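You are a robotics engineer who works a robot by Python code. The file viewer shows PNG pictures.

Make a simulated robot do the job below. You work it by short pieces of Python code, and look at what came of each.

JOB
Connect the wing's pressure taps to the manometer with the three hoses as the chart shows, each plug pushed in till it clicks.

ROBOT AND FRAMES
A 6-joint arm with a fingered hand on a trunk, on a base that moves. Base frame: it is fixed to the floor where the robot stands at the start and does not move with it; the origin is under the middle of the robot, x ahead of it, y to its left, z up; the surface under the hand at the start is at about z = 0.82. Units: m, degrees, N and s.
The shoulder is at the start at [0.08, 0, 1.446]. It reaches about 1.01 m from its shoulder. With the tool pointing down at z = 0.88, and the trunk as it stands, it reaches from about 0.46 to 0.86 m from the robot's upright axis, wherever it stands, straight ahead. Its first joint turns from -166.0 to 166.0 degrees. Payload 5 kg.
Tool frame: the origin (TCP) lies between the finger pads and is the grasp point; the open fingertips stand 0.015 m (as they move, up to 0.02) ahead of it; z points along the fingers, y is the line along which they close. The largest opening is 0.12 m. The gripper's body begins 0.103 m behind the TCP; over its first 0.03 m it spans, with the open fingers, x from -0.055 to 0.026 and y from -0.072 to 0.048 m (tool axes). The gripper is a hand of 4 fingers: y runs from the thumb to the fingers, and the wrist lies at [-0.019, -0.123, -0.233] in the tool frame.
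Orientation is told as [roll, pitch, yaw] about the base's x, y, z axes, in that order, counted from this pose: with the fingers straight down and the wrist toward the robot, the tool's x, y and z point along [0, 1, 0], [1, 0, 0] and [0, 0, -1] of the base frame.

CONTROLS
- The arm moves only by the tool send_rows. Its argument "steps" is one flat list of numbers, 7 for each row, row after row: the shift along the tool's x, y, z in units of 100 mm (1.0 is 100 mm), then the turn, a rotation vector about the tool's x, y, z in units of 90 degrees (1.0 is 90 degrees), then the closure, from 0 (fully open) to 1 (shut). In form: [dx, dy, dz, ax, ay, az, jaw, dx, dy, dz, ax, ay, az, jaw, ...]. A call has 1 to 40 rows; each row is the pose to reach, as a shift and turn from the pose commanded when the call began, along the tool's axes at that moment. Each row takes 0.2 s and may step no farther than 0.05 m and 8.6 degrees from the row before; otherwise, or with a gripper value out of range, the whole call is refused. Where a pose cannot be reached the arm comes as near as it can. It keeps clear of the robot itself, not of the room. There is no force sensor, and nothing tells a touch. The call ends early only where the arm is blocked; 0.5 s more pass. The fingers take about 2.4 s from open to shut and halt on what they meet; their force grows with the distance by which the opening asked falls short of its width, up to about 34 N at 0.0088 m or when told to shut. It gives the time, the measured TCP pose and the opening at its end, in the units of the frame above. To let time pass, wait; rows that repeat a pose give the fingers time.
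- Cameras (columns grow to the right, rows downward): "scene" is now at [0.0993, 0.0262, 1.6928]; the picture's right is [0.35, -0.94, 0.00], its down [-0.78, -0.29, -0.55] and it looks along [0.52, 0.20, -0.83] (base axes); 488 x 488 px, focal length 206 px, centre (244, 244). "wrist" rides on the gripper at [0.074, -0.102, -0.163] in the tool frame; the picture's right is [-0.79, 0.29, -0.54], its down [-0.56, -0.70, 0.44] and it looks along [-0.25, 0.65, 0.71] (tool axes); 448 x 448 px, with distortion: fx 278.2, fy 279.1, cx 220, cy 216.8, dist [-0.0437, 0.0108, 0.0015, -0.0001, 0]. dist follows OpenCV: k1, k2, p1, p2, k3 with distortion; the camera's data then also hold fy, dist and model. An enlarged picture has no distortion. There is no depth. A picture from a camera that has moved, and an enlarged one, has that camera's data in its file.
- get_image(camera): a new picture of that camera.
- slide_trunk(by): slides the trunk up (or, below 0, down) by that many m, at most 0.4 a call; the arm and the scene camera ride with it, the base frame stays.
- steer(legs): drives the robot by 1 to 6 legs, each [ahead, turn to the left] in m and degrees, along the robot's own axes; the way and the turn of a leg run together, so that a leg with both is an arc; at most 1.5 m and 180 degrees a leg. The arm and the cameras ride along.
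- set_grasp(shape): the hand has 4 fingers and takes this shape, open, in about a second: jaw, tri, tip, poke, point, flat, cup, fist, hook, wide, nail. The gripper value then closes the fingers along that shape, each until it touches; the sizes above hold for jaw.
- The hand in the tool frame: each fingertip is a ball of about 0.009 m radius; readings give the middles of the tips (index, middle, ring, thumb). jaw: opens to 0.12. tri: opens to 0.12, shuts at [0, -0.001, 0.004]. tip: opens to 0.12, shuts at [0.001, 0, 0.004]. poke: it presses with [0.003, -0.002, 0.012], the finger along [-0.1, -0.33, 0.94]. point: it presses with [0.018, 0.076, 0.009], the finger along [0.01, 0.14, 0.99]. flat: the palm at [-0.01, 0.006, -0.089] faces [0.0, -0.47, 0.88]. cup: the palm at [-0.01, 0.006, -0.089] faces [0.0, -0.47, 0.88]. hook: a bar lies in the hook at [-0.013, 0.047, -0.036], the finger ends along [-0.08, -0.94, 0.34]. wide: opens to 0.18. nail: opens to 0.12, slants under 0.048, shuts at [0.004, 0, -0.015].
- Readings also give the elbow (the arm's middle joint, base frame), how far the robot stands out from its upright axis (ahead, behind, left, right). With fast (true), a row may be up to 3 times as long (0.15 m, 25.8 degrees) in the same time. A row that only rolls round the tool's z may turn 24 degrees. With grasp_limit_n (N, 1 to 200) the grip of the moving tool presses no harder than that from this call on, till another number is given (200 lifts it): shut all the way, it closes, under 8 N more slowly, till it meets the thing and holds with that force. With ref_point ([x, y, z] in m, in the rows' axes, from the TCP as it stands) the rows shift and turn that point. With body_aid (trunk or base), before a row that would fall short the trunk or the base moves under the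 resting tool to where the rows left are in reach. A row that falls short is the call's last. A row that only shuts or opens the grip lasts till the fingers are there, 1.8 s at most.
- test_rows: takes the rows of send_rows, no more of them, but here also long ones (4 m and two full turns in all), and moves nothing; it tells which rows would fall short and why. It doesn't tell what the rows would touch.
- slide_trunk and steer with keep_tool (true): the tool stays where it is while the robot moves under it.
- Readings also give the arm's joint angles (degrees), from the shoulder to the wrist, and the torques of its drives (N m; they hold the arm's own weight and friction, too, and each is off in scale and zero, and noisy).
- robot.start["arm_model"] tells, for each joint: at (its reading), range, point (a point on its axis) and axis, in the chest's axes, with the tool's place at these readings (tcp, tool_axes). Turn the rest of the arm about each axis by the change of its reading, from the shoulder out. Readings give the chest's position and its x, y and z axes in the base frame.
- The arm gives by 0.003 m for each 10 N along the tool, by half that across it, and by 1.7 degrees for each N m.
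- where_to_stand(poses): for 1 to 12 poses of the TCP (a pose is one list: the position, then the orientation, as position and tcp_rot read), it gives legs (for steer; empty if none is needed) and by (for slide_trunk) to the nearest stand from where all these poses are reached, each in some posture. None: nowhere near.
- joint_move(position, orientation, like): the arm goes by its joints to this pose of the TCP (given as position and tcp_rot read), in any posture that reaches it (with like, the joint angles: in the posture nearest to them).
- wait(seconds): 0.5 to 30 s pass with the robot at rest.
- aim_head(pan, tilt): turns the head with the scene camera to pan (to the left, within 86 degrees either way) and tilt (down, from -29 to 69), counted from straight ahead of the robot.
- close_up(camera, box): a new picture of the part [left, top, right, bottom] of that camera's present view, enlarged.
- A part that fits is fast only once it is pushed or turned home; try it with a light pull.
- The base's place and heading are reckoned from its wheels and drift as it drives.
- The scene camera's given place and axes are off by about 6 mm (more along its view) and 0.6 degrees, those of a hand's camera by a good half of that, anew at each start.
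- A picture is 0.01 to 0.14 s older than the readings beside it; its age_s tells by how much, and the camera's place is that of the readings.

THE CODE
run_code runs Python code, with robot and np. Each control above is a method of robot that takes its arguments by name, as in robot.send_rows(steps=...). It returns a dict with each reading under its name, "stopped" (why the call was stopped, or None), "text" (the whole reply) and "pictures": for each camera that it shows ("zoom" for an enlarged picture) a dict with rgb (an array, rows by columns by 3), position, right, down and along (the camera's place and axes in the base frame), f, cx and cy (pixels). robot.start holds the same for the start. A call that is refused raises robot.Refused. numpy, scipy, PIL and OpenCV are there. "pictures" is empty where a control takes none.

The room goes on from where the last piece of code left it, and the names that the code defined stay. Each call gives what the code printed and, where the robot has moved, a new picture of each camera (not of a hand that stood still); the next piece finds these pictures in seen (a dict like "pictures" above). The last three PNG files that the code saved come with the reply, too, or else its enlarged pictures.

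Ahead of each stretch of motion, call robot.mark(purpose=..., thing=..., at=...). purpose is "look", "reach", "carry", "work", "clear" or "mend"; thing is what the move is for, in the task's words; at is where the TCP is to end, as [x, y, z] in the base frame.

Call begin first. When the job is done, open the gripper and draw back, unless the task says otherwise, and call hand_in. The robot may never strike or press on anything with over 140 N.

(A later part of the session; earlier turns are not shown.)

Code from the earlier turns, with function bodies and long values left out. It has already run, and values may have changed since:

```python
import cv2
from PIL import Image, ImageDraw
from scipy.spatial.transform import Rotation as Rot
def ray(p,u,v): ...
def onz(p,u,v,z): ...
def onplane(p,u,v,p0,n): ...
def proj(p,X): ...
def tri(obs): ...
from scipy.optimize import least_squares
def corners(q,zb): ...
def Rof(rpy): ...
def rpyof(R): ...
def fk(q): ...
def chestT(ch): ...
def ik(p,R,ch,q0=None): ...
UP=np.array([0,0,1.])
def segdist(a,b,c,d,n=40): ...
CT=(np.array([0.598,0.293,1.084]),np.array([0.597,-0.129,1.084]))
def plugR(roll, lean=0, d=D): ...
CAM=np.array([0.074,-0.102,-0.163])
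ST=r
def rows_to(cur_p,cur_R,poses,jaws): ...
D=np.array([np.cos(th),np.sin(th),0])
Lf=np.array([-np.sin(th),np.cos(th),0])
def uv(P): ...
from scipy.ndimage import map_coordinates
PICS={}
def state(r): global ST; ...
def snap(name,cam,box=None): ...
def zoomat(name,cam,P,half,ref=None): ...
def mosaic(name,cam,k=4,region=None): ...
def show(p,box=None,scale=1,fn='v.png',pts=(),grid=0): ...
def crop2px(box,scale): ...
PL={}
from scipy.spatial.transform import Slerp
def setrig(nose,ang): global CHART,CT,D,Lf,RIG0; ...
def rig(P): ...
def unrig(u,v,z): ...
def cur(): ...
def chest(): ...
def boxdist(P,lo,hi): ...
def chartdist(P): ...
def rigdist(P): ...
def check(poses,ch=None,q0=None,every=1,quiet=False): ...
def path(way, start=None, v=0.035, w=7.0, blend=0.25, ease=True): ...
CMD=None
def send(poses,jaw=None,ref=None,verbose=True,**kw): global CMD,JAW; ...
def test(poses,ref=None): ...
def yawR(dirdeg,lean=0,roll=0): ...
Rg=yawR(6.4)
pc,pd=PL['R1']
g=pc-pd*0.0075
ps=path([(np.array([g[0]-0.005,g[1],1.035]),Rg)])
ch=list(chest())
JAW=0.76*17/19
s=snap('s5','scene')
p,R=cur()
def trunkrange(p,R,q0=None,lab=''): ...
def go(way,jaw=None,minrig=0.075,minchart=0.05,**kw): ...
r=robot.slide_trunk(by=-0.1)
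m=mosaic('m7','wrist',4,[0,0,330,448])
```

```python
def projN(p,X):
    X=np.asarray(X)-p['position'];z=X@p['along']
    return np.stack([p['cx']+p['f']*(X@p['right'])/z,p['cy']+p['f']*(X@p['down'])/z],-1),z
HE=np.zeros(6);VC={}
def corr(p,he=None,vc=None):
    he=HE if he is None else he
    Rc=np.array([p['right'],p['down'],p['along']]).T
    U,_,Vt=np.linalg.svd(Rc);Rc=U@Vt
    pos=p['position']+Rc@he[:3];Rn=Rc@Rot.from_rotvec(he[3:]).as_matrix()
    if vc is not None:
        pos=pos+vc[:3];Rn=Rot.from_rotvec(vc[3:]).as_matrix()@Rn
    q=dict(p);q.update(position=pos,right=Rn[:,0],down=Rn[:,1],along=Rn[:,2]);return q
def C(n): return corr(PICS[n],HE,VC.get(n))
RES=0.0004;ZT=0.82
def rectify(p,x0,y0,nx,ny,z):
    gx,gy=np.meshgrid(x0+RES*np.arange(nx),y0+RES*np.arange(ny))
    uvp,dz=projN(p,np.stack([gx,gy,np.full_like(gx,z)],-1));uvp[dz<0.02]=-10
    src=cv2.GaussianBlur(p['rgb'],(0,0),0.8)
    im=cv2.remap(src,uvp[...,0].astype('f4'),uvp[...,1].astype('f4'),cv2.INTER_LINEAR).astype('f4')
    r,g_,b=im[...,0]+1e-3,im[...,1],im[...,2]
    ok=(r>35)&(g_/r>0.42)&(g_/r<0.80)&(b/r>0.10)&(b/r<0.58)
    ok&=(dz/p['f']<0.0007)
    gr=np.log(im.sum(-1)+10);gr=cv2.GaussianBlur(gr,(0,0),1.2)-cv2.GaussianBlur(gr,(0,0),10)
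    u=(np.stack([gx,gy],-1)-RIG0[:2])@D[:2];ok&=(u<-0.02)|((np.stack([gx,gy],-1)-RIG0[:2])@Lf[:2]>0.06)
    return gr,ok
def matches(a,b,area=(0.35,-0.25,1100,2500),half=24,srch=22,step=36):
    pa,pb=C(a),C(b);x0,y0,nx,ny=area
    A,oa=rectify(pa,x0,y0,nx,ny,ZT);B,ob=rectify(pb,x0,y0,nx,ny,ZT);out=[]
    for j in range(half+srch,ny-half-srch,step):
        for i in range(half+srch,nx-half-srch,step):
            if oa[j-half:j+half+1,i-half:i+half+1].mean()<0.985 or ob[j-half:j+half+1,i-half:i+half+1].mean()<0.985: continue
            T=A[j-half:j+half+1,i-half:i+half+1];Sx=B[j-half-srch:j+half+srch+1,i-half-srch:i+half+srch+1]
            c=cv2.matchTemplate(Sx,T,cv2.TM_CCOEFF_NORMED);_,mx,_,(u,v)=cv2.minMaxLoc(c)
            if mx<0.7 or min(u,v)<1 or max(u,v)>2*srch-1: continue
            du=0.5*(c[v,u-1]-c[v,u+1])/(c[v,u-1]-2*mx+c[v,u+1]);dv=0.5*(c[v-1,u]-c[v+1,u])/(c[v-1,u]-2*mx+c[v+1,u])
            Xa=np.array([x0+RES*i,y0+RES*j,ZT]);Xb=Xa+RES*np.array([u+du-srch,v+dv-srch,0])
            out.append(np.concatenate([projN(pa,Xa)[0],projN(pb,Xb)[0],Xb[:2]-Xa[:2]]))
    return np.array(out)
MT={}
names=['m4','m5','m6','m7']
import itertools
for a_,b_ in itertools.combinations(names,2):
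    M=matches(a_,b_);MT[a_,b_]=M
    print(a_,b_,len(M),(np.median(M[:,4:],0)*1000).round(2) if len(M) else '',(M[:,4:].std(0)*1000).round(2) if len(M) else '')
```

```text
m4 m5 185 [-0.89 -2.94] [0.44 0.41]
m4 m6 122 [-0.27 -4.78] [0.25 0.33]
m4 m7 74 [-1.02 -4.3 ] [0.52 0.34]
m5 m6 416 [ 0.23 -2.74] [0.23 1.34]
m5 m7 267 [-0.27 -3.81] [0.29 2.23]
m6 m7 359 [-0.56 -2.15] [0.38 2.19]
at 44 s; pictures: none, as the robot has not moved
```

```python
def raysN(p,uvs):
    d=p['along']+((uvs[:,0]-p['cx'])/p['f'])[:,None]*p['right']+((uvs[:,1]-p['cy'])/p['f'])[:,None]*p['down']
    return d/np.linalg.norm(d,axis=1)[:,None]
PTS={}   # name -> list of (view,u,v)
TILT=np.zeros(2)
def solveBA(names,sp=0.0005,sr=0.0008,verbose=True):
    global HE,VC,ZT,TILT
    keys=[k for k in MT if k[0] in names and k[1] in names and len(MT[k])>5]
    sub={k:MT[k][np.random.RandomState(0).permutation(len(MT[k]))[:120]] for k in keys}
    def unpack(x): return x[:6],x[6],x[7:9],{n:x[9+6*i:15+6*i] for i,n in enumerate(names)}
    def f(x):
        he,zt,tl,vc=unpack(x);cs={n:corr(PICS[n],he,vc[n]) for n in names}
        nrm=np.array([-tl[0],-tl[1],1.]);P0=np.array([0.65,0.4,zt])
        def hit(p,uvs):
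            d=raysN(p,uvs);return p['position']+d*((P0-p['position'])@nrm/(d@nrm))[:,None]
        res=[he[:3]/0.004,he[3:]/0.007,[(zt-0.82)/0.005],tl/0.001]
        for n in names: res+=[vc[n][:3]/sp,vc[n][3:]/sr]
        for k in keys:
            M=sub[k];e=(hit(cs[k[0]],M[:,:2])-hit(cs[k[1]],M[:,2:4]))[:,:2].ravel()/0.00025
            res.append(np.sign(e)*np.sqrt(2*(np.sqrt(1+e*e)-1)))
        for nm,ob in PTS.items():
            ob=[o for o in ob if o[0] in names]
            if len(ob)<2: continue
            X,_=tri([(cs[n],u,v) for n,u,v in ob])
            for n,u,v in ob: res.append((projN(cs[n],X)[0]-[u,v])/0.8)
        return np.concatenate(res)
    x0=np.concatenate([HE,[ZT],TILT]+[VC.get(n,np.zeros(6)) for n in names])
    s=least_squares(f,x0,x_scale=1e-3,max_nfev=30)
    HE,ZT,TILT,vc=unpack(s.x);VC.update(vc)
    if verbose:
        cov=np.linalg.inv(s.jac.T@s.jac);sd=np.sqrt(np.diag(cov))
        print('HE mm',(HE[:3]*1000).round(2),'+-',(sd[:3]*1000).round(2),'deg',np.degrees(HE[3:]).round(3),'+-',np.degrees(sd[3:6]).round(3),'ZT',round(ZT,4),'+-',sd[6].round(4),'tilt',TILT,'rms',np.sqrt(np.mean(s.fun**2)).round(2))
        for n in names: print(' ',n,(vc[n][:3]*1000).round(2),np.degrees(vc[n][3:]).round(3))
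solveBA(names)
show(PICS['m7'],[180,440,720,1120],1.8,'v1.png',grid=20)
show(PICS['m7'],[640,860,1000,1260],2.5,'v2.png',grid=20)
show(PICS['m6'],[0,300,700,1400],1,'v3.png',grid=50)
```

```text
HE mm [0.84 0.34 0.49] +- [1.77 1.64 2.3 ] deg [-0.037 -0.315  0.229] +- [0.21  0.175 0.277] ZT 0.8206 +- 0.0032 tilt [ 0.0003 -0.0001] rms 0.39
  m4 [ 0.08 -0.08 -0.03] [-0.015  0.004  0.09 ]
  m5 [-0.4  -0.68 -0.35] [-0.098  0.027 -0.055]
  m6 [-0.53  0.61  0.39] [ 0.065 -0.003 -0.004]
  m7 [ 0.85  0.15 -0.02] [ 0.037 -0.005 -0.032]
at 44 s; pictures: v1.png, v2.png, v3.png
```

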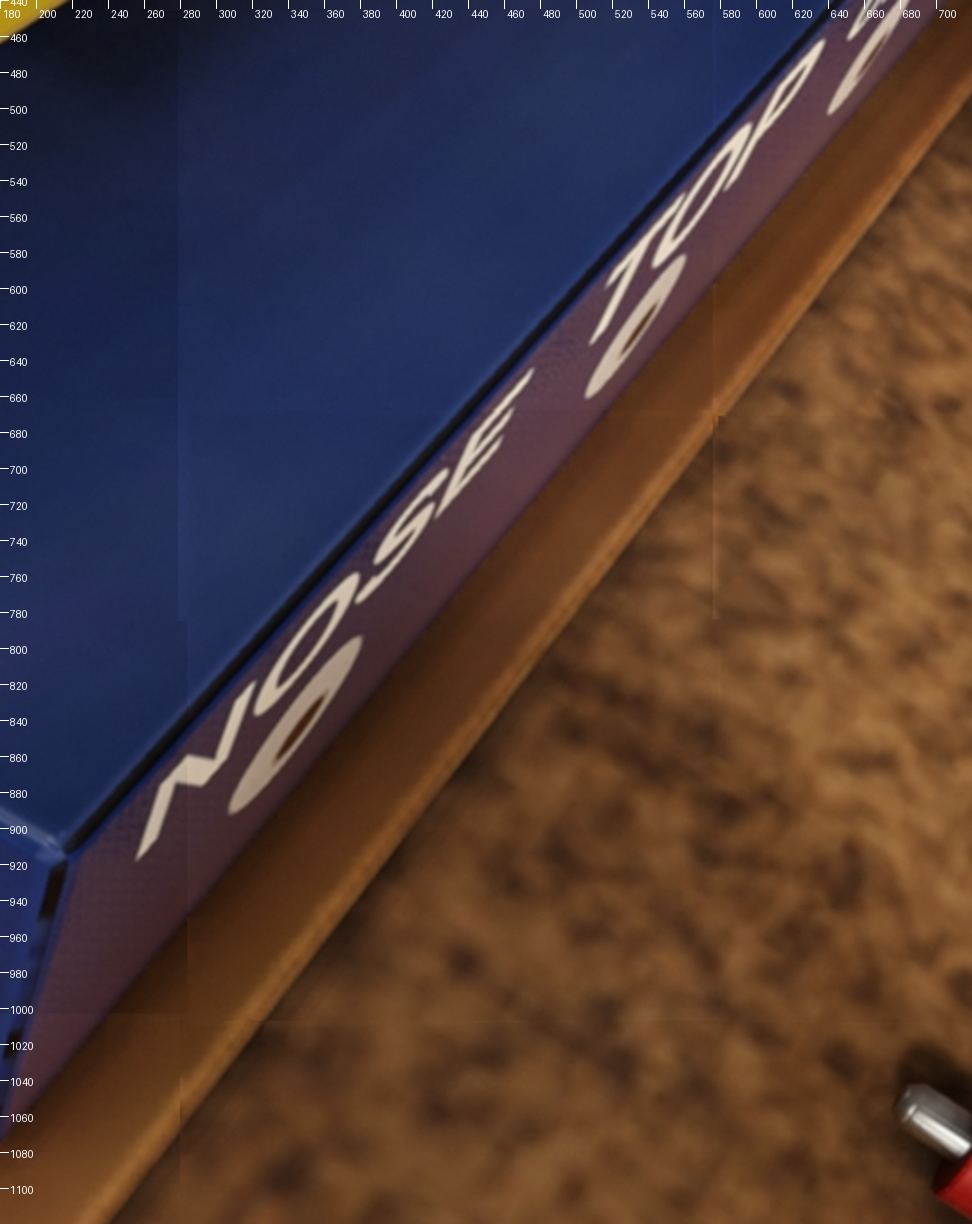

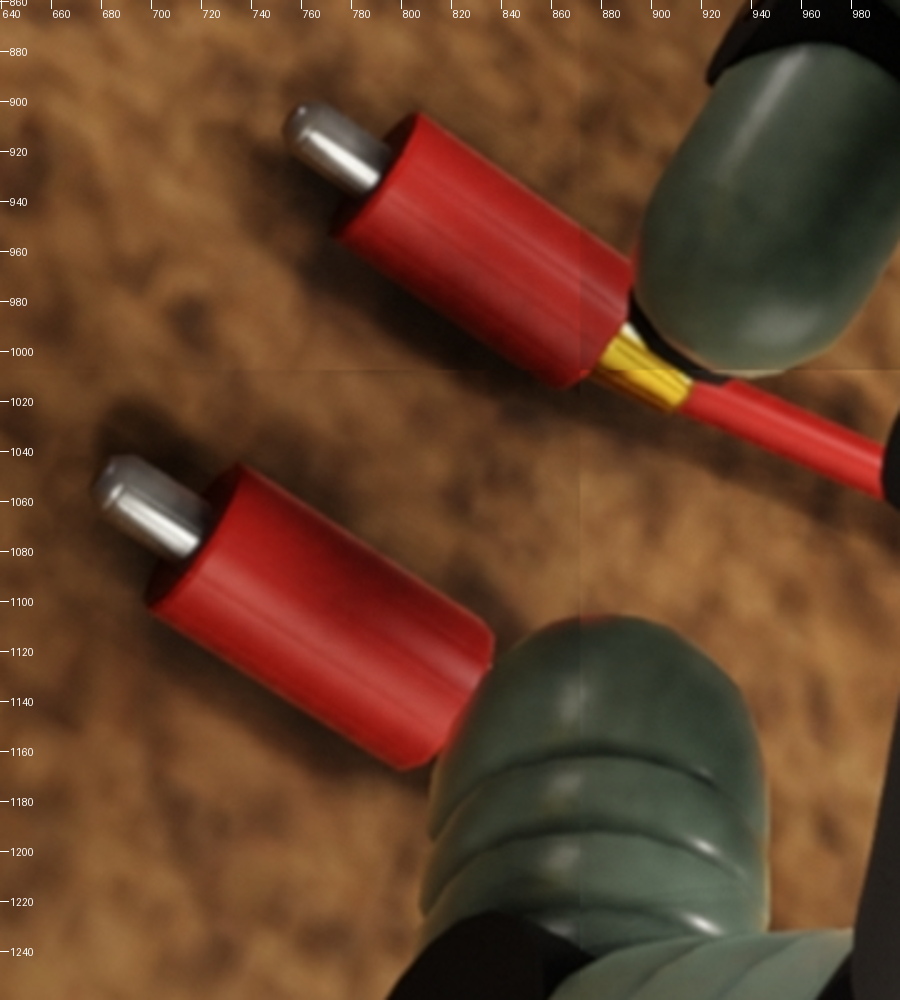

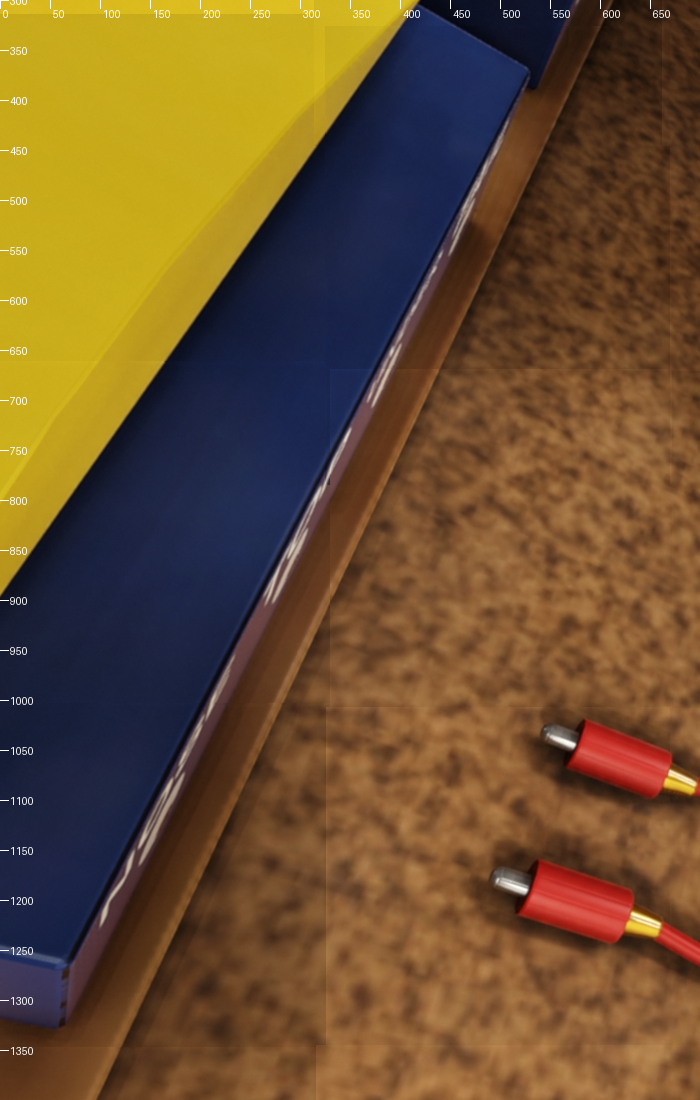

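```python
from scipy import ndimage as ndi
def ringpts(n,c,half=70,thr=None):
    im=PICS[n]['rgb'].astype('f4');x0,y0=int(max(0,c[0]-half)),int(max(0,c[1]-half));sub=im[y0:int(c[1]+half),x0:int(c[0]+half)]
    K=4;gch=cv2.resize(sub[...,1],None,fx=K,fy=K,interpolation=cv2.INTER_CUBIC)
    cc=(np.array(c)-[x0,y0]+.5)*K-.5
    yy,xx=np.mgrid[:gch.shape[0],:gch.shape[1]];near=np.hypot(xx-cc[0],yy-cc[1])<K*half*0.3
    thr=thr or (np.percentile(gch[near],93)+np.percentile(gch[near],15))/2
    lab,nl=ndi.label(ndi.binary_fill_holes(gch>thr));l=lab[int(cc[1]),int(cc[0])]
    if l==0:
        idx=np.argmin(np.where(lab>0,np.hypot(xx-cc[0],yy-cc[1]),1e9));l=lab.ravel()[idx]
    ct=max(cv2.findContours((lab==l).astype('u1'),cv2.RETR_EXTERNAL,cv2.CHAIN_APPROX_NONE)[0],key=len)[:,0].astype('f4')
    pts=(ct+.5)/K-.5+[x0,y0];e=cv2.fitEllipse(pts.astype('f4'))
    return pts[::max(1,len(pts)//80)],e
def polydist(P,poly):
    a=poly;b=np.roll(poly,-1,0);ab=b-a;t=np.clip(((P[:,None]-a)*ab).sum(-1)/((ab*ab).sum(-1)+1e-12),0,1)
    dv=P[:,None]-(a+t[...,None]*ab);d=np.linalg.norm(dv,axis=-1);i=d.argmin(1);k=np.arange(len(P))
    area=np.sum(a[:,0]*b[:,1]-a[:,1]*b[:,0]);sg=-np.sign(area)*np.sign(ab[i,0]*dv[k,i,1]-ab[i,1]*dv[k,i,0])
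    return d[k,i]*sg
def circle(c,n,r,N=48):
    n=n/np.linalg.norm(n);e1=np.cross(n,[0.01,0.02,1]);e1/=np.linalg.norm(e1);e2=np.cross(n,e1);t=np.linspace(0,2*np.pi,N,endpoint=False)[:,None]
    return c+r*(np.cos(t)*e1+np.sin(t)*e2)
RP={}
for nm,n,c in [('NOSE','m7',(344,843)),('TOP','m7',(533,621)),('UNDER','m7',(663,474)),('NOSE','m4',(502,1737)),('TOP','m4',(300,1781))]:
    pts,e=ringpts(n,c);RP[nm,n]=pts;print(nm,n,np.round(e[0],1),np.round(e[1],1))
def fitring(nm,views,X0,r=None):
    def f(x):
        return np.concatenate([polydist(RP[nm,n],projN(C(n),circle(x[:3],D,r or x[3]))[0]) for n in views]+[[(x[3]-0.008)*100]])
    s=least_squares(f,[*X0,0.008],x_scale=1e-3,loss='soft_l1',f_scale=0.5)
    return s.x,np.sqrt(np.mean(s.fun**2))
for nm,v in [('NOSE',0),('TOP',-0.061)]:
    x,e=fitring(nm,['m4','m7'],unrig(0,v,0.855));print(nm,x,rig(x[:3]),e)
    x,e=fitring(nm,['m7'],x[:3],x[3]);print('  m7 only',x,e)
print('corner top',tri([(C('m4'),640,1728),(C('m6'),68,1263),(C('m7'),217,913)]))
print('corner top R',tri([(C('m5'),440,590),(C('m6'),529,368),(C('m7'),860,207)]))
print('board corner',tri([(C('m4'),615,1666),(C('m7'),160,1210)]))
```

```text
NOSE m7 [343.6 842.1] [ 16.5 122.4]
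TOP m7 [532.5 620.9] [11.3 97.9]
UNDER m7 [662.5 468.4] [ 7.9 86.4]
NOSE m4 [ 502.4 1737.1] [10.2 59.5]
TOP m4 [ 299.9 1781.7] [11.4 69. ]
NOSE [0.7223 0.5839 0.8608 0.0092] [-0.0014 -0.0039  0.8608] 0.3661295599189761
  m7 only [0.7227 0.5829 0.8588 0.008 ] 0.32169470998594113
TOP [0.7302 0.5242 0.8608 0.0093] [-0.001  -0.0642  0.8608] 0.31306144932918506
  m7 only [0.7309 0.5218 0.858  0.008 ] 0.23677727942449478
corner top (array([0.7184, 0.6179, 0.8945]), [0.0001, 0.0001, 0.0001])
corner top R (array([0.7522, 0.3674, 0.8913]), [0.0009, 0.0005, 0.0007])
board corner (array([0.7063, 0.6326, 0.8298]), [0.0001, 0.0001])
at 44 s; pictures: none, as the robot has not moved
```

```python
def score(im,col):
    im=im.astype('f4');r,g_,b=im[...,0],im[...,1],im[...,2];s=r+g_+b+12
    if col=='red': return (r-2.2*g_)/s*3
    if col=='yellow': return (g_-0.70*r-0.35*b)/s*12
    if col=='green': return (g_-r-0.6*b-0.12*s)/s*4
    if col=='pin': return (b-0.62*r)/s*8
def hullpoly(P): return cv2.convexHull(P.astype('f4'))[:,0].astype('f8')
PG=dict(L=0.026,r=0.007,pl=0.010,pr=0.003)
def axisof(az,el): return np.array([np.cos(el)*np.cos(az),np.cos(el)*np.sin(az),np.sin(el)])
def bodysil(p,c,a,L,r): return hullpoly(projN(p,np.vstack([circle(c+a*L/2,a,r),circle(c-a*L/2,a,r)]))[0])
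def pinsil(p,c,a,L,pl,pr):
    P=[circle(c+a*L/2,a,pr,24)]+[circle(c+a*(L/2+pl-pr*0.8+0.8*pr*np.sin(t)),a,max(1e-4,pr*(0.2+0.8*np.cos(t))),24) for t in np.linspace(0,np.pi/2,5)]
    return hullpoly(projN(p,np.vstack(P))[0])
def edgepts(p,poly,col,rng,minstep=0.18,N=160):
    sc=p.setdefault('sc',{})
    if col not in sc: sc[col]=cv2.GaussianBlur(score(p['rgb'],col),(0,0),0.7)
    S=sc[col];q=np.vstack([poly,poly[:1]]);L=np.concatenate([[0],np.cumsum(np.linalg.norm(np.diff(q,axis=0),axis=1))])
    at=lambda s:np.stack([np.interp(s%L[-1],L,q[:,0]),np.interp(s%L[-1],L,q[:,1])],-1)
    s=np.linspace(0,L[-1],N,endpoint=False);P=at(s);T=at(s+1.5)-at(s-1.5);Nn=np.stack([T[:,1],-T[:,0]],-1);Nn/=np.linalg.norm(Nn,axis=1)[:,None]
    Nn*=np.sign(((P-poly.mean(0))*Nn).sum(1))[:,None];t=np.arange(-rng,rng+.01,0.25);out=[]
    for a_,n_ in zip(P,Nn):
        X=a_+t[:,None]*n_;v=map_coordinates(S,[X[:,1],X[:,0]],order=1,mode='nearest');dv=ndi.gaussian_filter1d(v,3,order=1);i=dv.argmin()
        lo,hi=max(0,i-12),min(len(t)-1,i+12)
        if 2<i<len(t)-3 and v[lo]>0 and v[lo]-v[hi]>minstep and v[hi]<0.1: out.append(X[i])
    return np.array(out).reshape(-1,2)
def fitplug(cams,col,c0,a0,free=False,prior=None,rngs=(14,7,4),usepin=True):
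    x=np.array([*c0,np.arctan2(a0[1],a0[0]),np.arcsin(a0[2]),PG['L'],PG['r'],PG['pl'],PG['pr']])
    for it,rng in enumerate(rngs):
        c,a=x[:3],axisof(x[3],x[4]);E=[];EP=[]
        for p in cams:
            bs=bodysil(p,c,a,x[5],x[6]);ps=pinsil(p,c,a,x[5],x[7],x[8]);e=edgepts(p,bs,col,rng)
            if len(e): e=e[polydist(e,ps)>3]
            E.append(e)
            ep=edgepts(p,ps,'pin',min(rng,5),N=70) if (usepin and it>0) else np.zeros((0,2))
            EP.append(ep[polydist(ep,bs)>3] if len(ep) else ep)
        def f(y):
            c,a=y[:3],axisof(y[3],y[4]);res=[]
            for p,e,ep in zip(cams,E,EP):
                if len(e): res.append(polydist(e,bodysil(p,c,a,y[5],y[6])))
                if len(ep): res.append(0.7*polydist(ep,pinsil(p,c,a,y[5],y[7],y[8])))
            res.append((y[5:]-[PG['L'],PG['r'],PG['pl'],PG['pr']])*(300 if free else 1e6))
            if prior: res.append(prior(c,a))
            return np.concatenate(res)
        s=least_squares(f,x,x_scale=[1e-3]*3+[0.02]*2+[1e-3]*4,diff_step=None,loss='cauchy',f_scale=0.7,jac=lambda y:np.array([(f(y+h)-f(y-h))/(2*h.sum()) for h in np.diag([3e-5]*3+[1e-3]*2+[2e-5]*4)]).T,max_nfev=30);x=s.x
    return dict(c=x[:3],a=axisof(x[3],x[4]),g=x[5:],n=[(len(e),len(q)) for e,q in zip(E,EP)],med=np.median(np.abs(s.fun)),E=E,EP=EP)
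def drawplug(p,F,fn,k=0,half=130,scale=3,extra=()):
    c=projN(p,F['c']+F['a']*0.004)[0];box=[int(c[0]-half),int(c[1]-half),int(c[0]+half),int(c[1]+half)]
    I=Image.fromarray(p['rgb']).crop(box).resize((2*half*scale,)*2,Image.BICUBIC);d=ImageDraw.Draw(I);T=lambda P:[tuple(q) for q in (np.array(P)-box[:2]+.5)*scale-.5]
    g_=F['g']
    for poly in [bodysil(p,F['c'],F['a'],g_[0],g_[1]),pinsil(p,F['c'],F['a'],g_[0],g_[2],g_[3]),projN(p,circle(F['c']+F['a']*g_[0]/2,F['a'],g_[1]))[0]]+list(extra): d.line(T(np.vstack([poly,poly[:1]])),fill=(0,255,255))
    if 'E' in F and k is not None:
        for q in T(np.vstack([F['E'][k],F['EP'][k]])): d.ellipse([q[0]-1,q[1]-1,q[0]+1,q[1]+1],fill=(255,255,255))
    I.save(fn)
cams=[C(n) for n in ['m4','m5','m6','m7']]
c0=onz(C('m7'),765,1106,0.8275)
F=fitplug(cams,'red',c0,PL['R1'][1],free=True);print(F['c'],F['a'],np.degrees(np.arctan2(F['a'][1],F['a'][0])),F['g'],F['n'],F['med']);FR1=F
drawplug(cams[3],F,'v1.png',3);drawplug(cams[2],F,'v2.png',2)
c0=onz(C('m7'),833,960,0.8275)
F=fitplug(cams,'red',c0,PL['R2'][1],free=True);print(F['c'],F['a'],F['g'],F['n'],F['med']);FR2=F
```

```text
[0.6335 0.5557 0.8275] [0.995  0.0938 0.0335] 5.383877312434913 [0.0256 0.0068 0.0093 0.0026] [(143, 47), (145, 45), (145, 44), (144, 41)] 0.409195226350041
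[0.6375 0.5155 0.8276] [0.9957 0.0919 0.0146] [0.0257 0.0068 0.0091 0.0027] [(142, 50), (144, 46), (145, 45), (140, 31)] 0.3820435218613298
at 44 s; pictures: v1.png, v2.png
```

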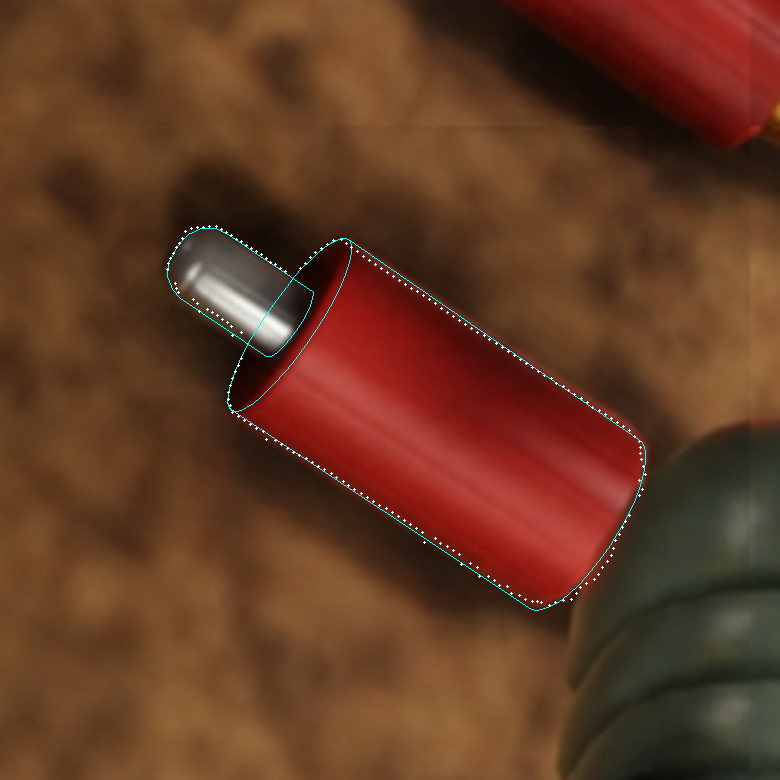

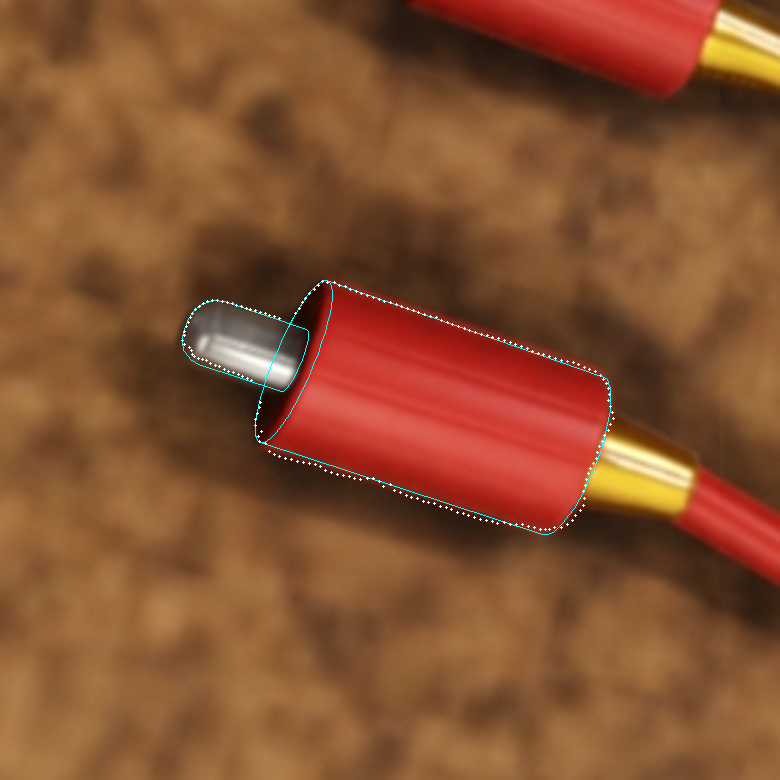

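```python
PG.update(L=0.0257,r=0.0068,pl=0.0093,pr=0.0027)
Rg=yawR(5.6);pinch=FR1['c']-FR1['a']*0.0035+Lf*0.001
tp=pinch-Rg@np.array([0.0037,-0.0006,0]);tp[2]=0.8155
robot.mark(purpose='reach',thing='red hose plug (left one)',at=[float(x) for x in tp])
go([(tp+[0,0,0.02],Rg),(tp+[0,0,0.006],Rg),(tp,Rg)],v=0.008,w=3)
m=mosaic('m8','wrist',4,[130,170,290,350]);show(m,[600,750,1150,1400],1.5,'v1.png',grid=50)
s=snap('s8','scene');zoomat('s8_hand','scene',tp+[0,0,0.02],25,s);show(PICS['s8_hand'],None,1.5,'v2.png')
```

```text
{'err': np.float64(0.0), 'arm_rig': np.float64(0.132), 'arm_chart': np.float64(0.299), 'cam_chart': np.float64(0.334), 'cam_rig': np.float64(0.076), 'hand_chart': np.float64(0.154)} q end [   3.   52.    0.   30.   33. -100. -117.] elbow 30.0 42.0 J5 109.0 J6 117.0
t 46.0 stopped None pos [0.6261 0.5555 0.8219] rot [0.1, -0.7, -84.7] err mm [-0.2  0.1  6.4] deg [-0.69 -0.17 -0.3 ] gap 0.0253 chest z 1.347
  q [2.8, 52.7, 0.0, 30.7, 33.5, -101.0, -116.3] tau [-0.34, 23.05, 0.43, 4.03, -0.52, 0.44, -0.32] tips [0.0043, 0.0204, -0.0145] [0.0032, -0.0223, -0.0164] {"joints allow a turn about the tool's z of": [240.0, 0.0]}
at 46 s; pictures: scene, wrist, v1.png, v2.png
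```

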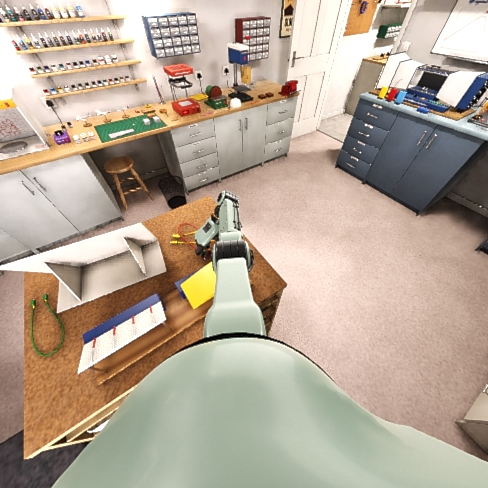

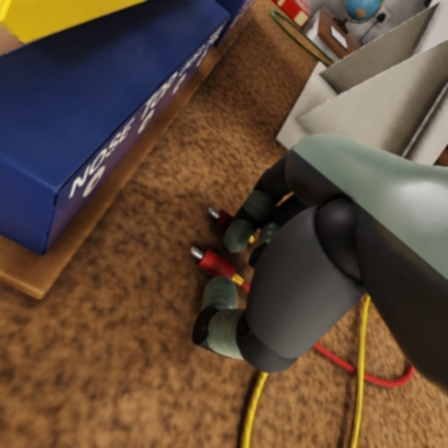

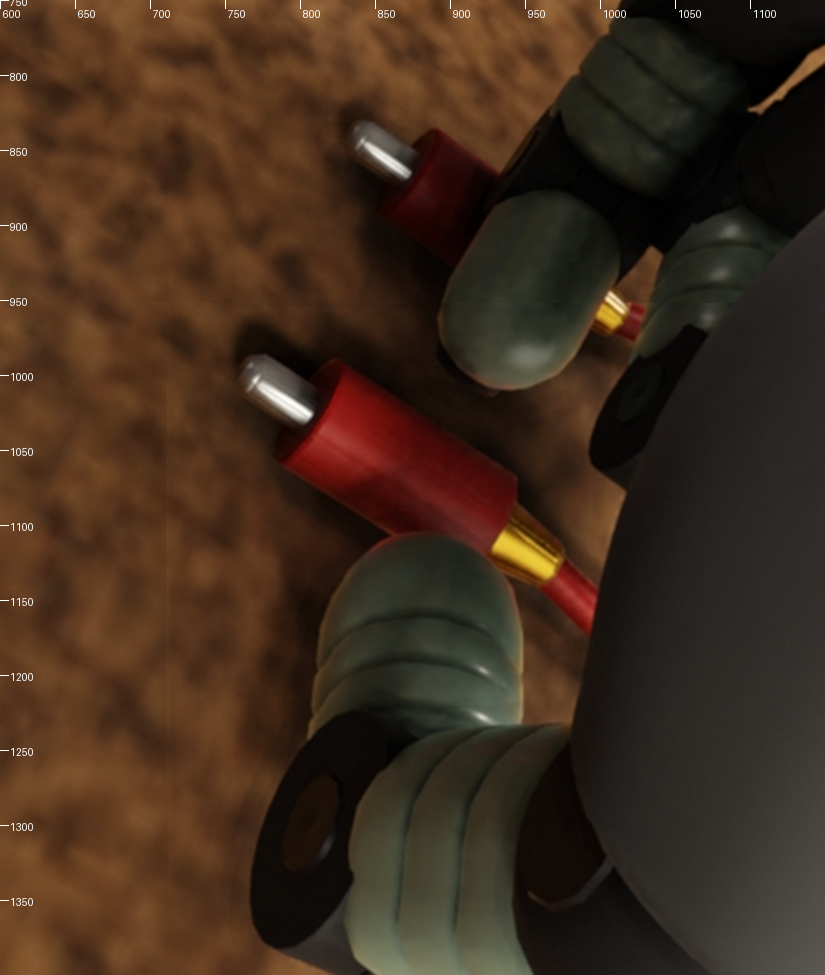

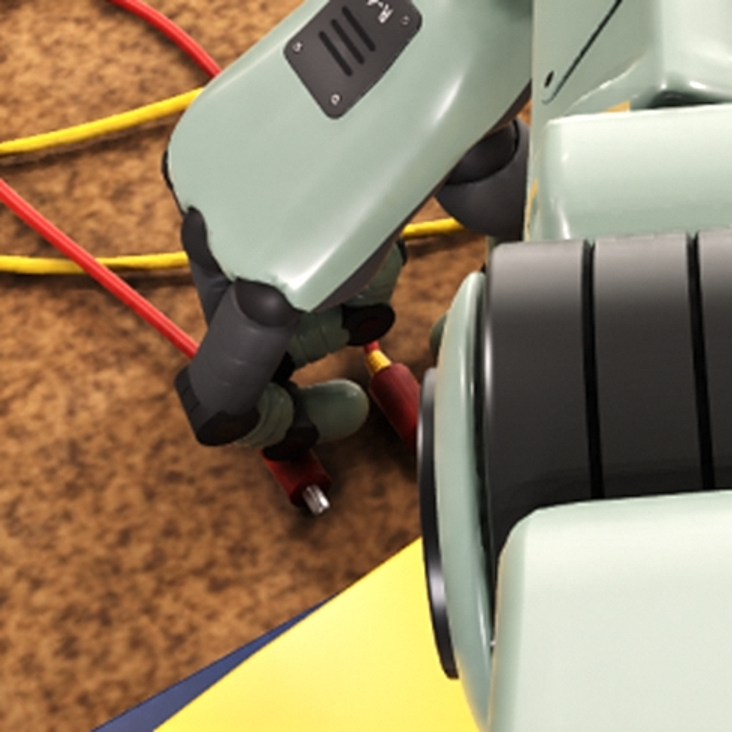

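```python
robot.mark(purpose='mend',thing='red hose plug (left one): slide it clear of its neighbour',at=[float(x) for x in tp+Lf*0.024])
ps=[(tp+Lf*l+UP*h,Rg) for l,h in [(0,0.0075),(0.004,0.0075),(0.010,0.0075),(0.016,0.006),(0.021,0.004),(0.024,0.001),(0.023,0.0)]]
send(ps,ref=CMD)
m=mosaic('m9','wrist',4,[130,170,290,350]);show(m,[600,750,1150,1400],1.5,'v1.png',grid=50)
s=snap('s9','scene');zoomat('s9_hand','scene',tp+[0,0.01,0.02],25,s);show(PICS['s9_hand'],None,1.5,'v2.png')
```

```text
t 47.8 stopped None pos [0.6244 0.5776 0.8174] rot [0.2, 0.0, -84.6] err mm [ 0.9 -0.7  1.9] deg [ 0.02 -0.2  -0.2 ] gap 0.025 chest z 1.3469
  q [4.4, 61.6, 0.0, 11.1, 31.7, -92.5, -123.2] tau [-1.52, 32.27, 0.57, 6.62, 1.27, -0.86, 0.02] tips [0.0043, 0.0204, -0.0145] [0.0032, -0.0223, -0.0164] {"joints allow a turn about the tool's z of": [0.0, 0.0]}
at 48 s; pictures: scene, wrist, v1.png, v2.png
```

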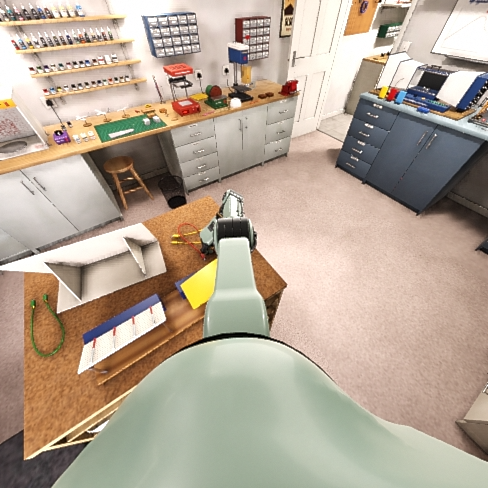

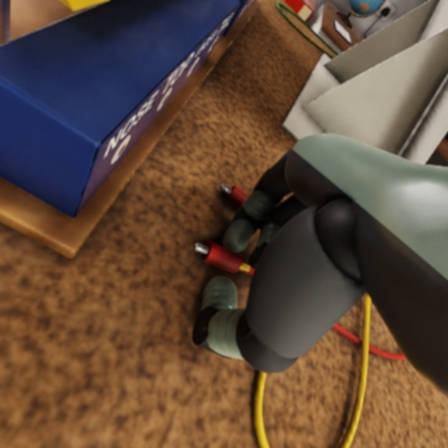

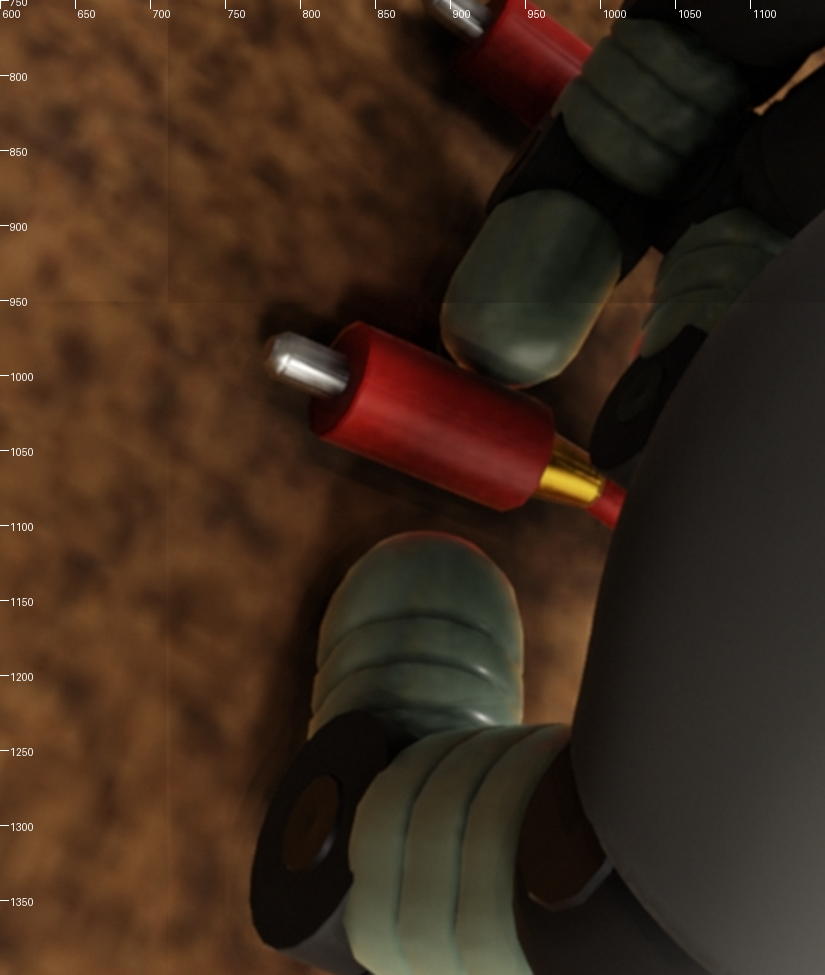

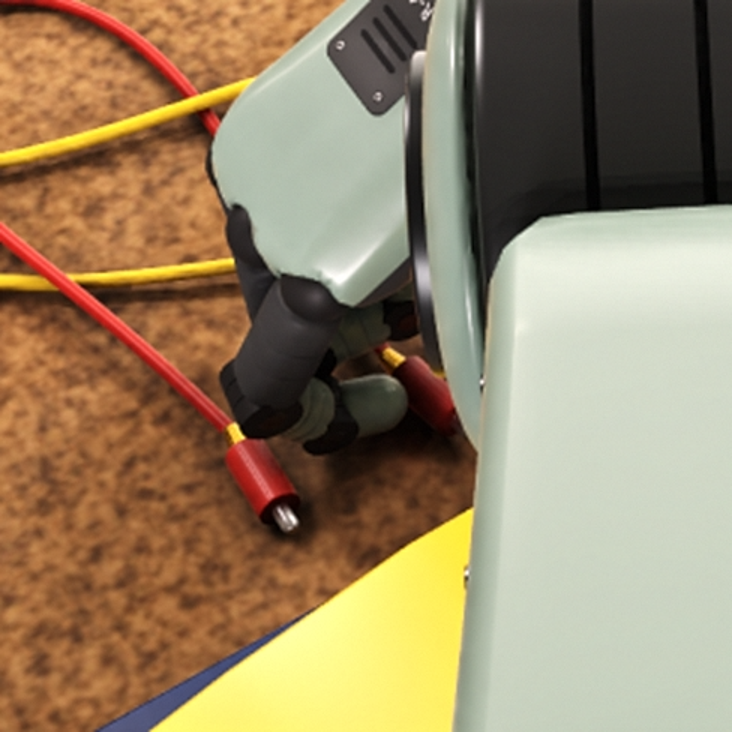

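```python
def intool(F,st=None):
    st=st or ST;p,R=np.array(st['position']),Rof(st['tcp_rot'])
    c=R.T@(F['c']-p);a=R.T@F['a'];return c,a
def rep(F,st=None):
    c,a=intool(F,st);print('world',F['c'],'az/el',np.degrees([np.arctan2(F['a'][1],F['a'][0]),np.arcsin(F['a'][2])]).round(1),'| tool mm',(c*1000).round(1),'yaw/pitch(down+)',np.degrees([np.arctan2(a[1],a[0]),np.arcsin(a[2])]).round(1),F['n'],round(F['med'],2))
cam=C('m9');c0=onz(cam,888,1026,0.8275)
F=fitplug([cam],'red',c0,axisof(np.radians(15),0),prior=lambda c,a:np.array([(c[2]-0.8275)/0.0001,(a[2]-0.02)/0.004]));rep(F);drawplug(cam,F,'v1.png')
# fingertip balls seen by the camera
p,R=cur()
def ballsil(cam,c,r):
    return projN(cam,circle(c,c-cam['position'],r))[0]
ex=[ballsil(cam,p+R@np.array(ST['fingertips'][0]),0.0085),ballsil(cam,p+R@np.array(ST['fingertips'][3]),0.009)]
drawplug(cam,F,'v1.png',half=170,scale=3,extra=ex)
```

```text
world [0.6323 0.5723 0.8262] az/el [15.4  1.2] | tool mm [ 7.4  6.  -8.7] yaw/pitch(down+) [-10.  -1.] [(98, 33)] 0.56
at 48 s; pictures: v1.png
```

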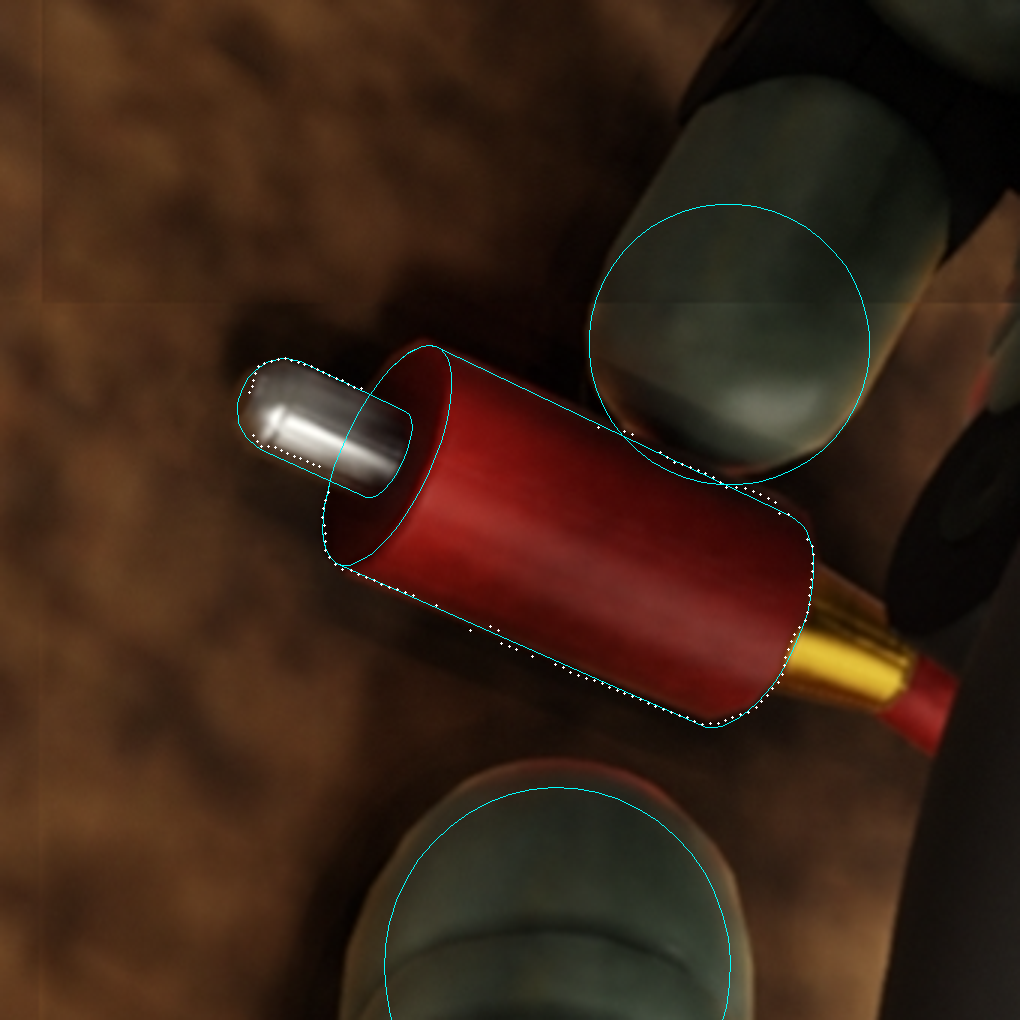

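```python
robot.mark(purpose='reach',thing='red hose plug (left one)',at=[0.624,0.578,0.8155])
r=robot.slide_trunk(by=-0.003);state(r);print(r['position'],r['tcp_rot'],r['chest position'],r['joint torques'],r['joint angles'])
send([cur()],1.0,grasp_limit_n=5)
m=mosaic('m10','wrist',4,[130,170,290,350]);show(m,[600,750,1150,1400],1.5,'v1.png',grid=50)
```

```text
[0.6244, 0.5789, 0.8143] [0.1, 0.0, -84.6] [1.2996, 0.3973, 1.3433] [-0.51, 32.34, 0.87, 5.96, 1.1, -0.6, -0.06] [4.4, 61.8, 0.0, 10.7, 31.7, -92.3, -123.3]
t 50.2 stopped None pos [0.6245 0.5788 0.8145] rot [0.1, 0.0, -84.6] err mm [ 0.1 -0.1  0.2] deg [0. 0. 0.] gap 0.009 chest z 1.3433
  q [4.3, 61.8, 0.0, 10.8, 31.7, -92.3, -123.3] tau [-0.27, 32.49, 0.16, 6.12, 1.08, -0.62, -0.07] tips [0.0054, 0.0118, -0.0151] [0.0032, -0.0175, -0.0172] {"joints allow a turn about the tool's z of": [0.0, 0.0]}
at 50 s; pictures: scene, wrist, v1.png
```

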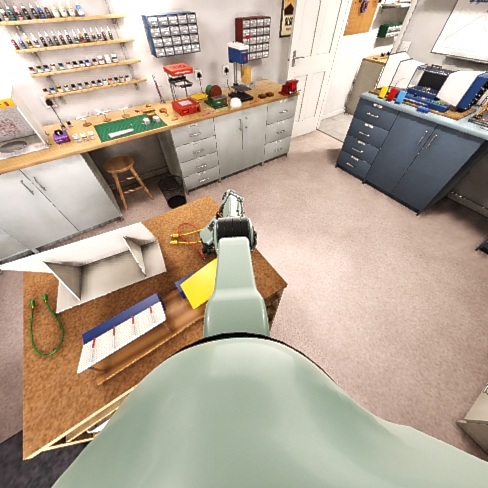

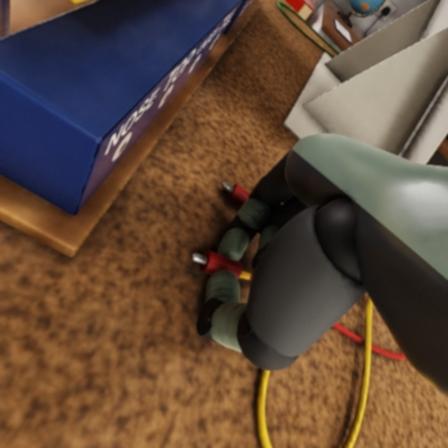

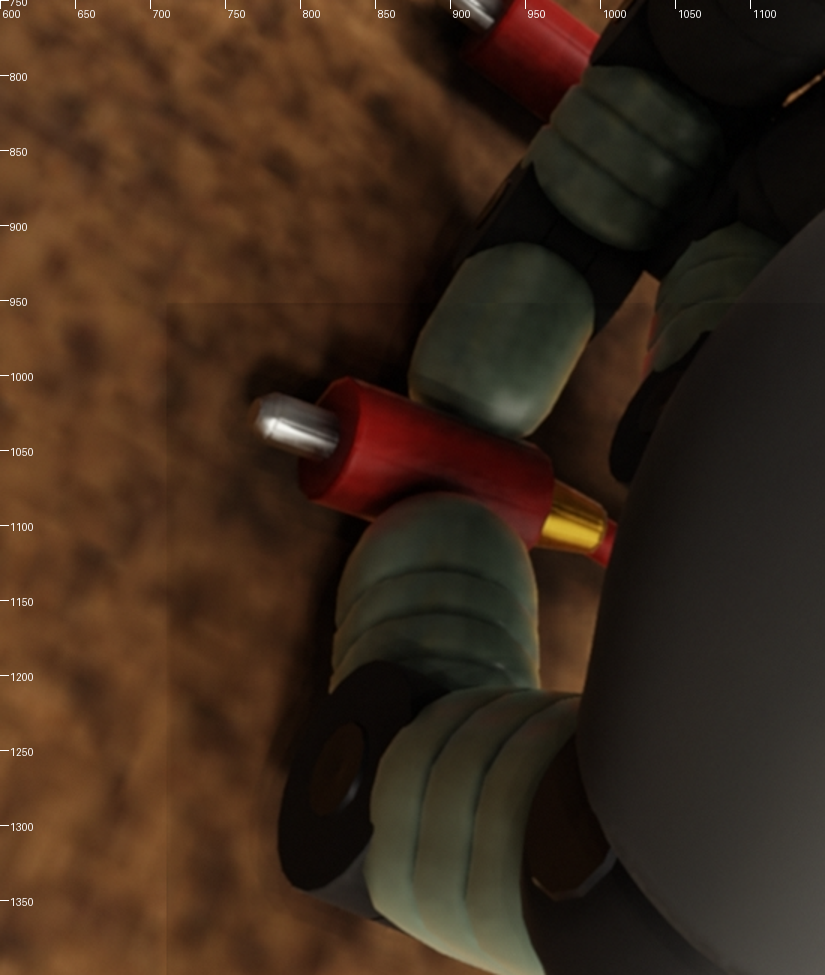

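```python
def fitplug(cams,col,c0,a0,free=False,prior=None,rngs=(14,7,4),usepin=True,occ=None):
    x=np.array([*c0,np.arctan2(a0[1],a0[0]),np.arcsin(a0[2]),PG['L'],PG['r'],PG['pl'],PG['pr']])
    rob=lambda e,s=0.8:np.sign(e)*s*np.sqrt(np.log1p((e/s)**2))
    for it,rng in enumerate(rngs):
        c,a=x[:3],axisof(x[3],x[4]);E=[];EP=[]
        for k,p in enumerate(cams):
            bs=bodysil(p,c,a,x[5],x[6]);ps=pinsil(p,c,a,x[5],x[7],x[8]);sc=np.ptp(bs,axis=0).max()/160
            e=edgepts(p,bs,col,max(3,rng*min(1,sc*1.5)))
            if len(e): e=e[polydist(e,ps)>3*sc]
            ep=edgepts(p,ps,'pin',min(rng,5),N=70) if (usepin and it>0) else np.zeros((0,2))
            if len(ep): ep=ep[polydist(ep,bs)>3*sc]
            if occ and occ[k]:
                for poly in occ[k]:
                    if len(e): e=e[polydist(e,poly)>0]
            E.append(e);EP.append(ep)
        def f(y):
            c,a=y[:3],axisof(y[3],y[4]);res=[]
            for p,e,ep in zip(cams,E,EP):
                if len(e): res.append(0.3*rob(polydist(e,bodysil(p,c,a,y[5],y[6])),0.8 if it else 2))
                if len(ep): res.append(0.3*rob(polydist(ep,pinsil(p,c,a,y[5],y[7],y[8]))))
            res.append((y[5:]-[PG['L'],PG['r'],PG['pl'],PG['pr']])/(np.full(4,0.002) if free else np.array([0.00008,0.0002,0.0002,0.0002])))
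            if prior: res.append(prior(c,a))
            return np.concatenate(res)
        s=least_squares(f,x,x_scale=[1e-3]*3+[0.02]*2+[1e-3]*4,jac=lambda y:np.array([(f(y+h)-f(y-h))/(2*h.sum()) for h in np.diag([3e-5]*3+[1e-3]*2+[2e-5]*4)]).T,max_nfev=30);x=s.x
    return dict(c=x[:3],a=axisof(x[3],x[4]),g=x[5:],n=[(len(e),len(q)) for e,q in zip(E,EP)],med=np.median(np.abs(s.fun))/0.3,E=E,EP=EP)
def thumbocc(cam,st=None):
    st=st or cam['st'];p,R=np.array(st['position']),Rof(st['tcp_rot'])
    return [ballsil(cam,p+R@np.array(st['fingertips'][3]),0.0122)]
cam=C('m10');c0=onz(cam,885,1060,0.8275)
for pr in [lambda c,a:np.array([(c[2]-0.8275)/0.0001,(a[2]-0.02)/0.05]),None]:
    F=fitplug([cam],'red',c0,axisof(np.radians(20),0),prior=pr,occ=[thumbocc(cam)]);rep(F);print(F['g'])
    if pr: F10=F
drawplug(cam,F10,'v1.png',half=150,scale=3)
```

```text
world [0.6304 0.5815 0.8275] az/el [19.5  2.6] | tool mm [  6.1  -2.1 -13. ] yaw/pitch(down+) [-14.1  -2.5] [(68, 34)] 0.53
[0.0257 0.0068 0.0093 0.0026]
world [0.6305 0.5817 0.8278] az/el [20.4  4.1] | tool mm [  6.2  -2.3 -13.3] yaw/pitch(down+) [-15.  -4.] [(70, 32)] 0.48
[0.0257 0.0068 0.0093 0.0026]
at 50 s; pictures: v1.png
```

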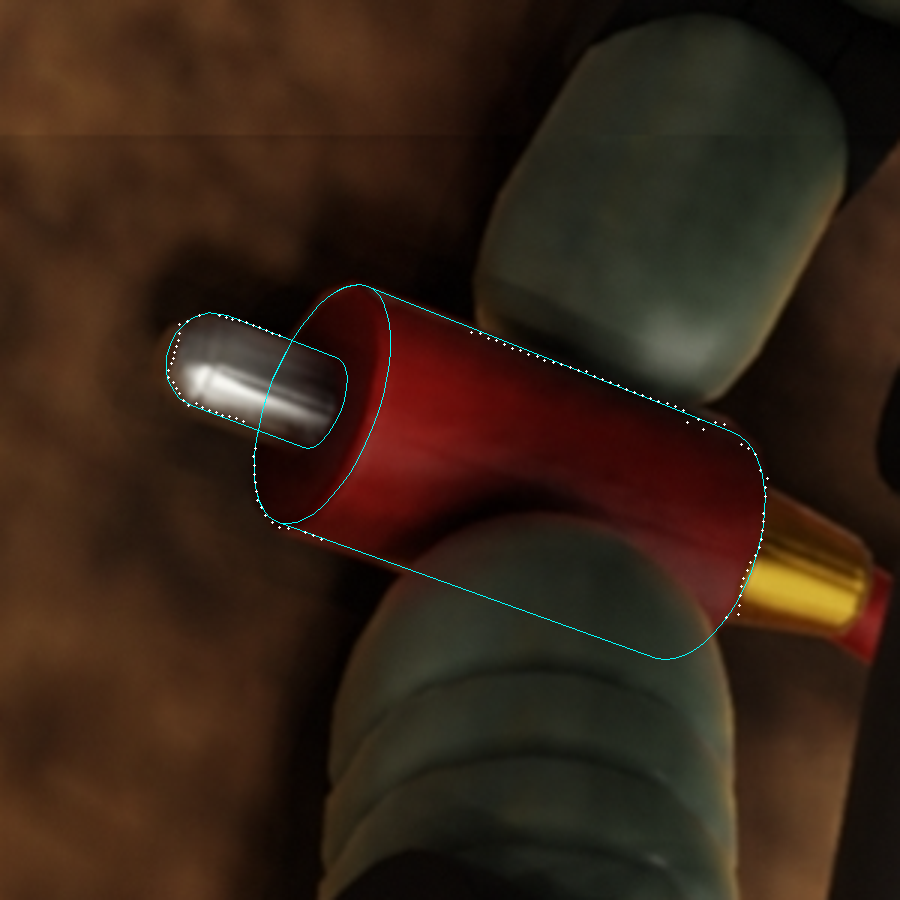

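```python
st5=PICS['m5']['st'];p5,R5=np.array(st5['position']),Rof(st5['tcp_rot'])
sh=PICS['s5_hand'];cw=C('m5')
# shift scene camera so the index tip agrees
for nm,k,px_ in [('index',0,(425/2,607/2)),('thumb',3,(643/2,540/2))]:
    print(nm,proj(sh,p5+R5@np.array(st5['fingertips'][k])),px_)
off=np.mean([np.array(px_)-proj(sh,p5+R5@np.array(st5['fingertips'][k])) for k,px_ in [(0,(425/2,607/2)),(3,(643/2,540/2))]],0);print(off)
for nm,a_,b_ in [('thumbIPcap',(737/2,512/2),(783,1375)),('indexDIPcap',(347/2,636/2),(958,832))]:
    X,e=tri([(sh,*(np.array(a_)-off)),(cw,*b_)]);print(nm,(R5.T@(X-p5)*1000).round(1),e)
p,R=cur();cam=C('m10')
for y in [-0.034,-0.038,-0.042]:
    print(y,(R.T@(onplane(cam,825,1265,p+R@np.array([0,y,0]),R[:,1])-p)*1000).round(1))
show(PICS['m5'],[850,700,1150,1000],3,'v1.png',grid=20)
```

```text
index [197.7224 297.6905] (212.5, 303.5)
thumb [310.7718 262.9679] (321.5, 270.0)
[12.7529  6.4208]
thumbIPcap [  4.6 -54.7 -18. ] [0.0013, 0.0013]
indexDIPcap [  9.1  49.  -19.6] [0.0001, 0.0001]
-0.034 [  0.7 -34.   -4.6]
-0.038 [  5. -38. -14.]
-0.042 [  9.2 -42.  -23.4]
at 50 s; pictures: v1.png
```

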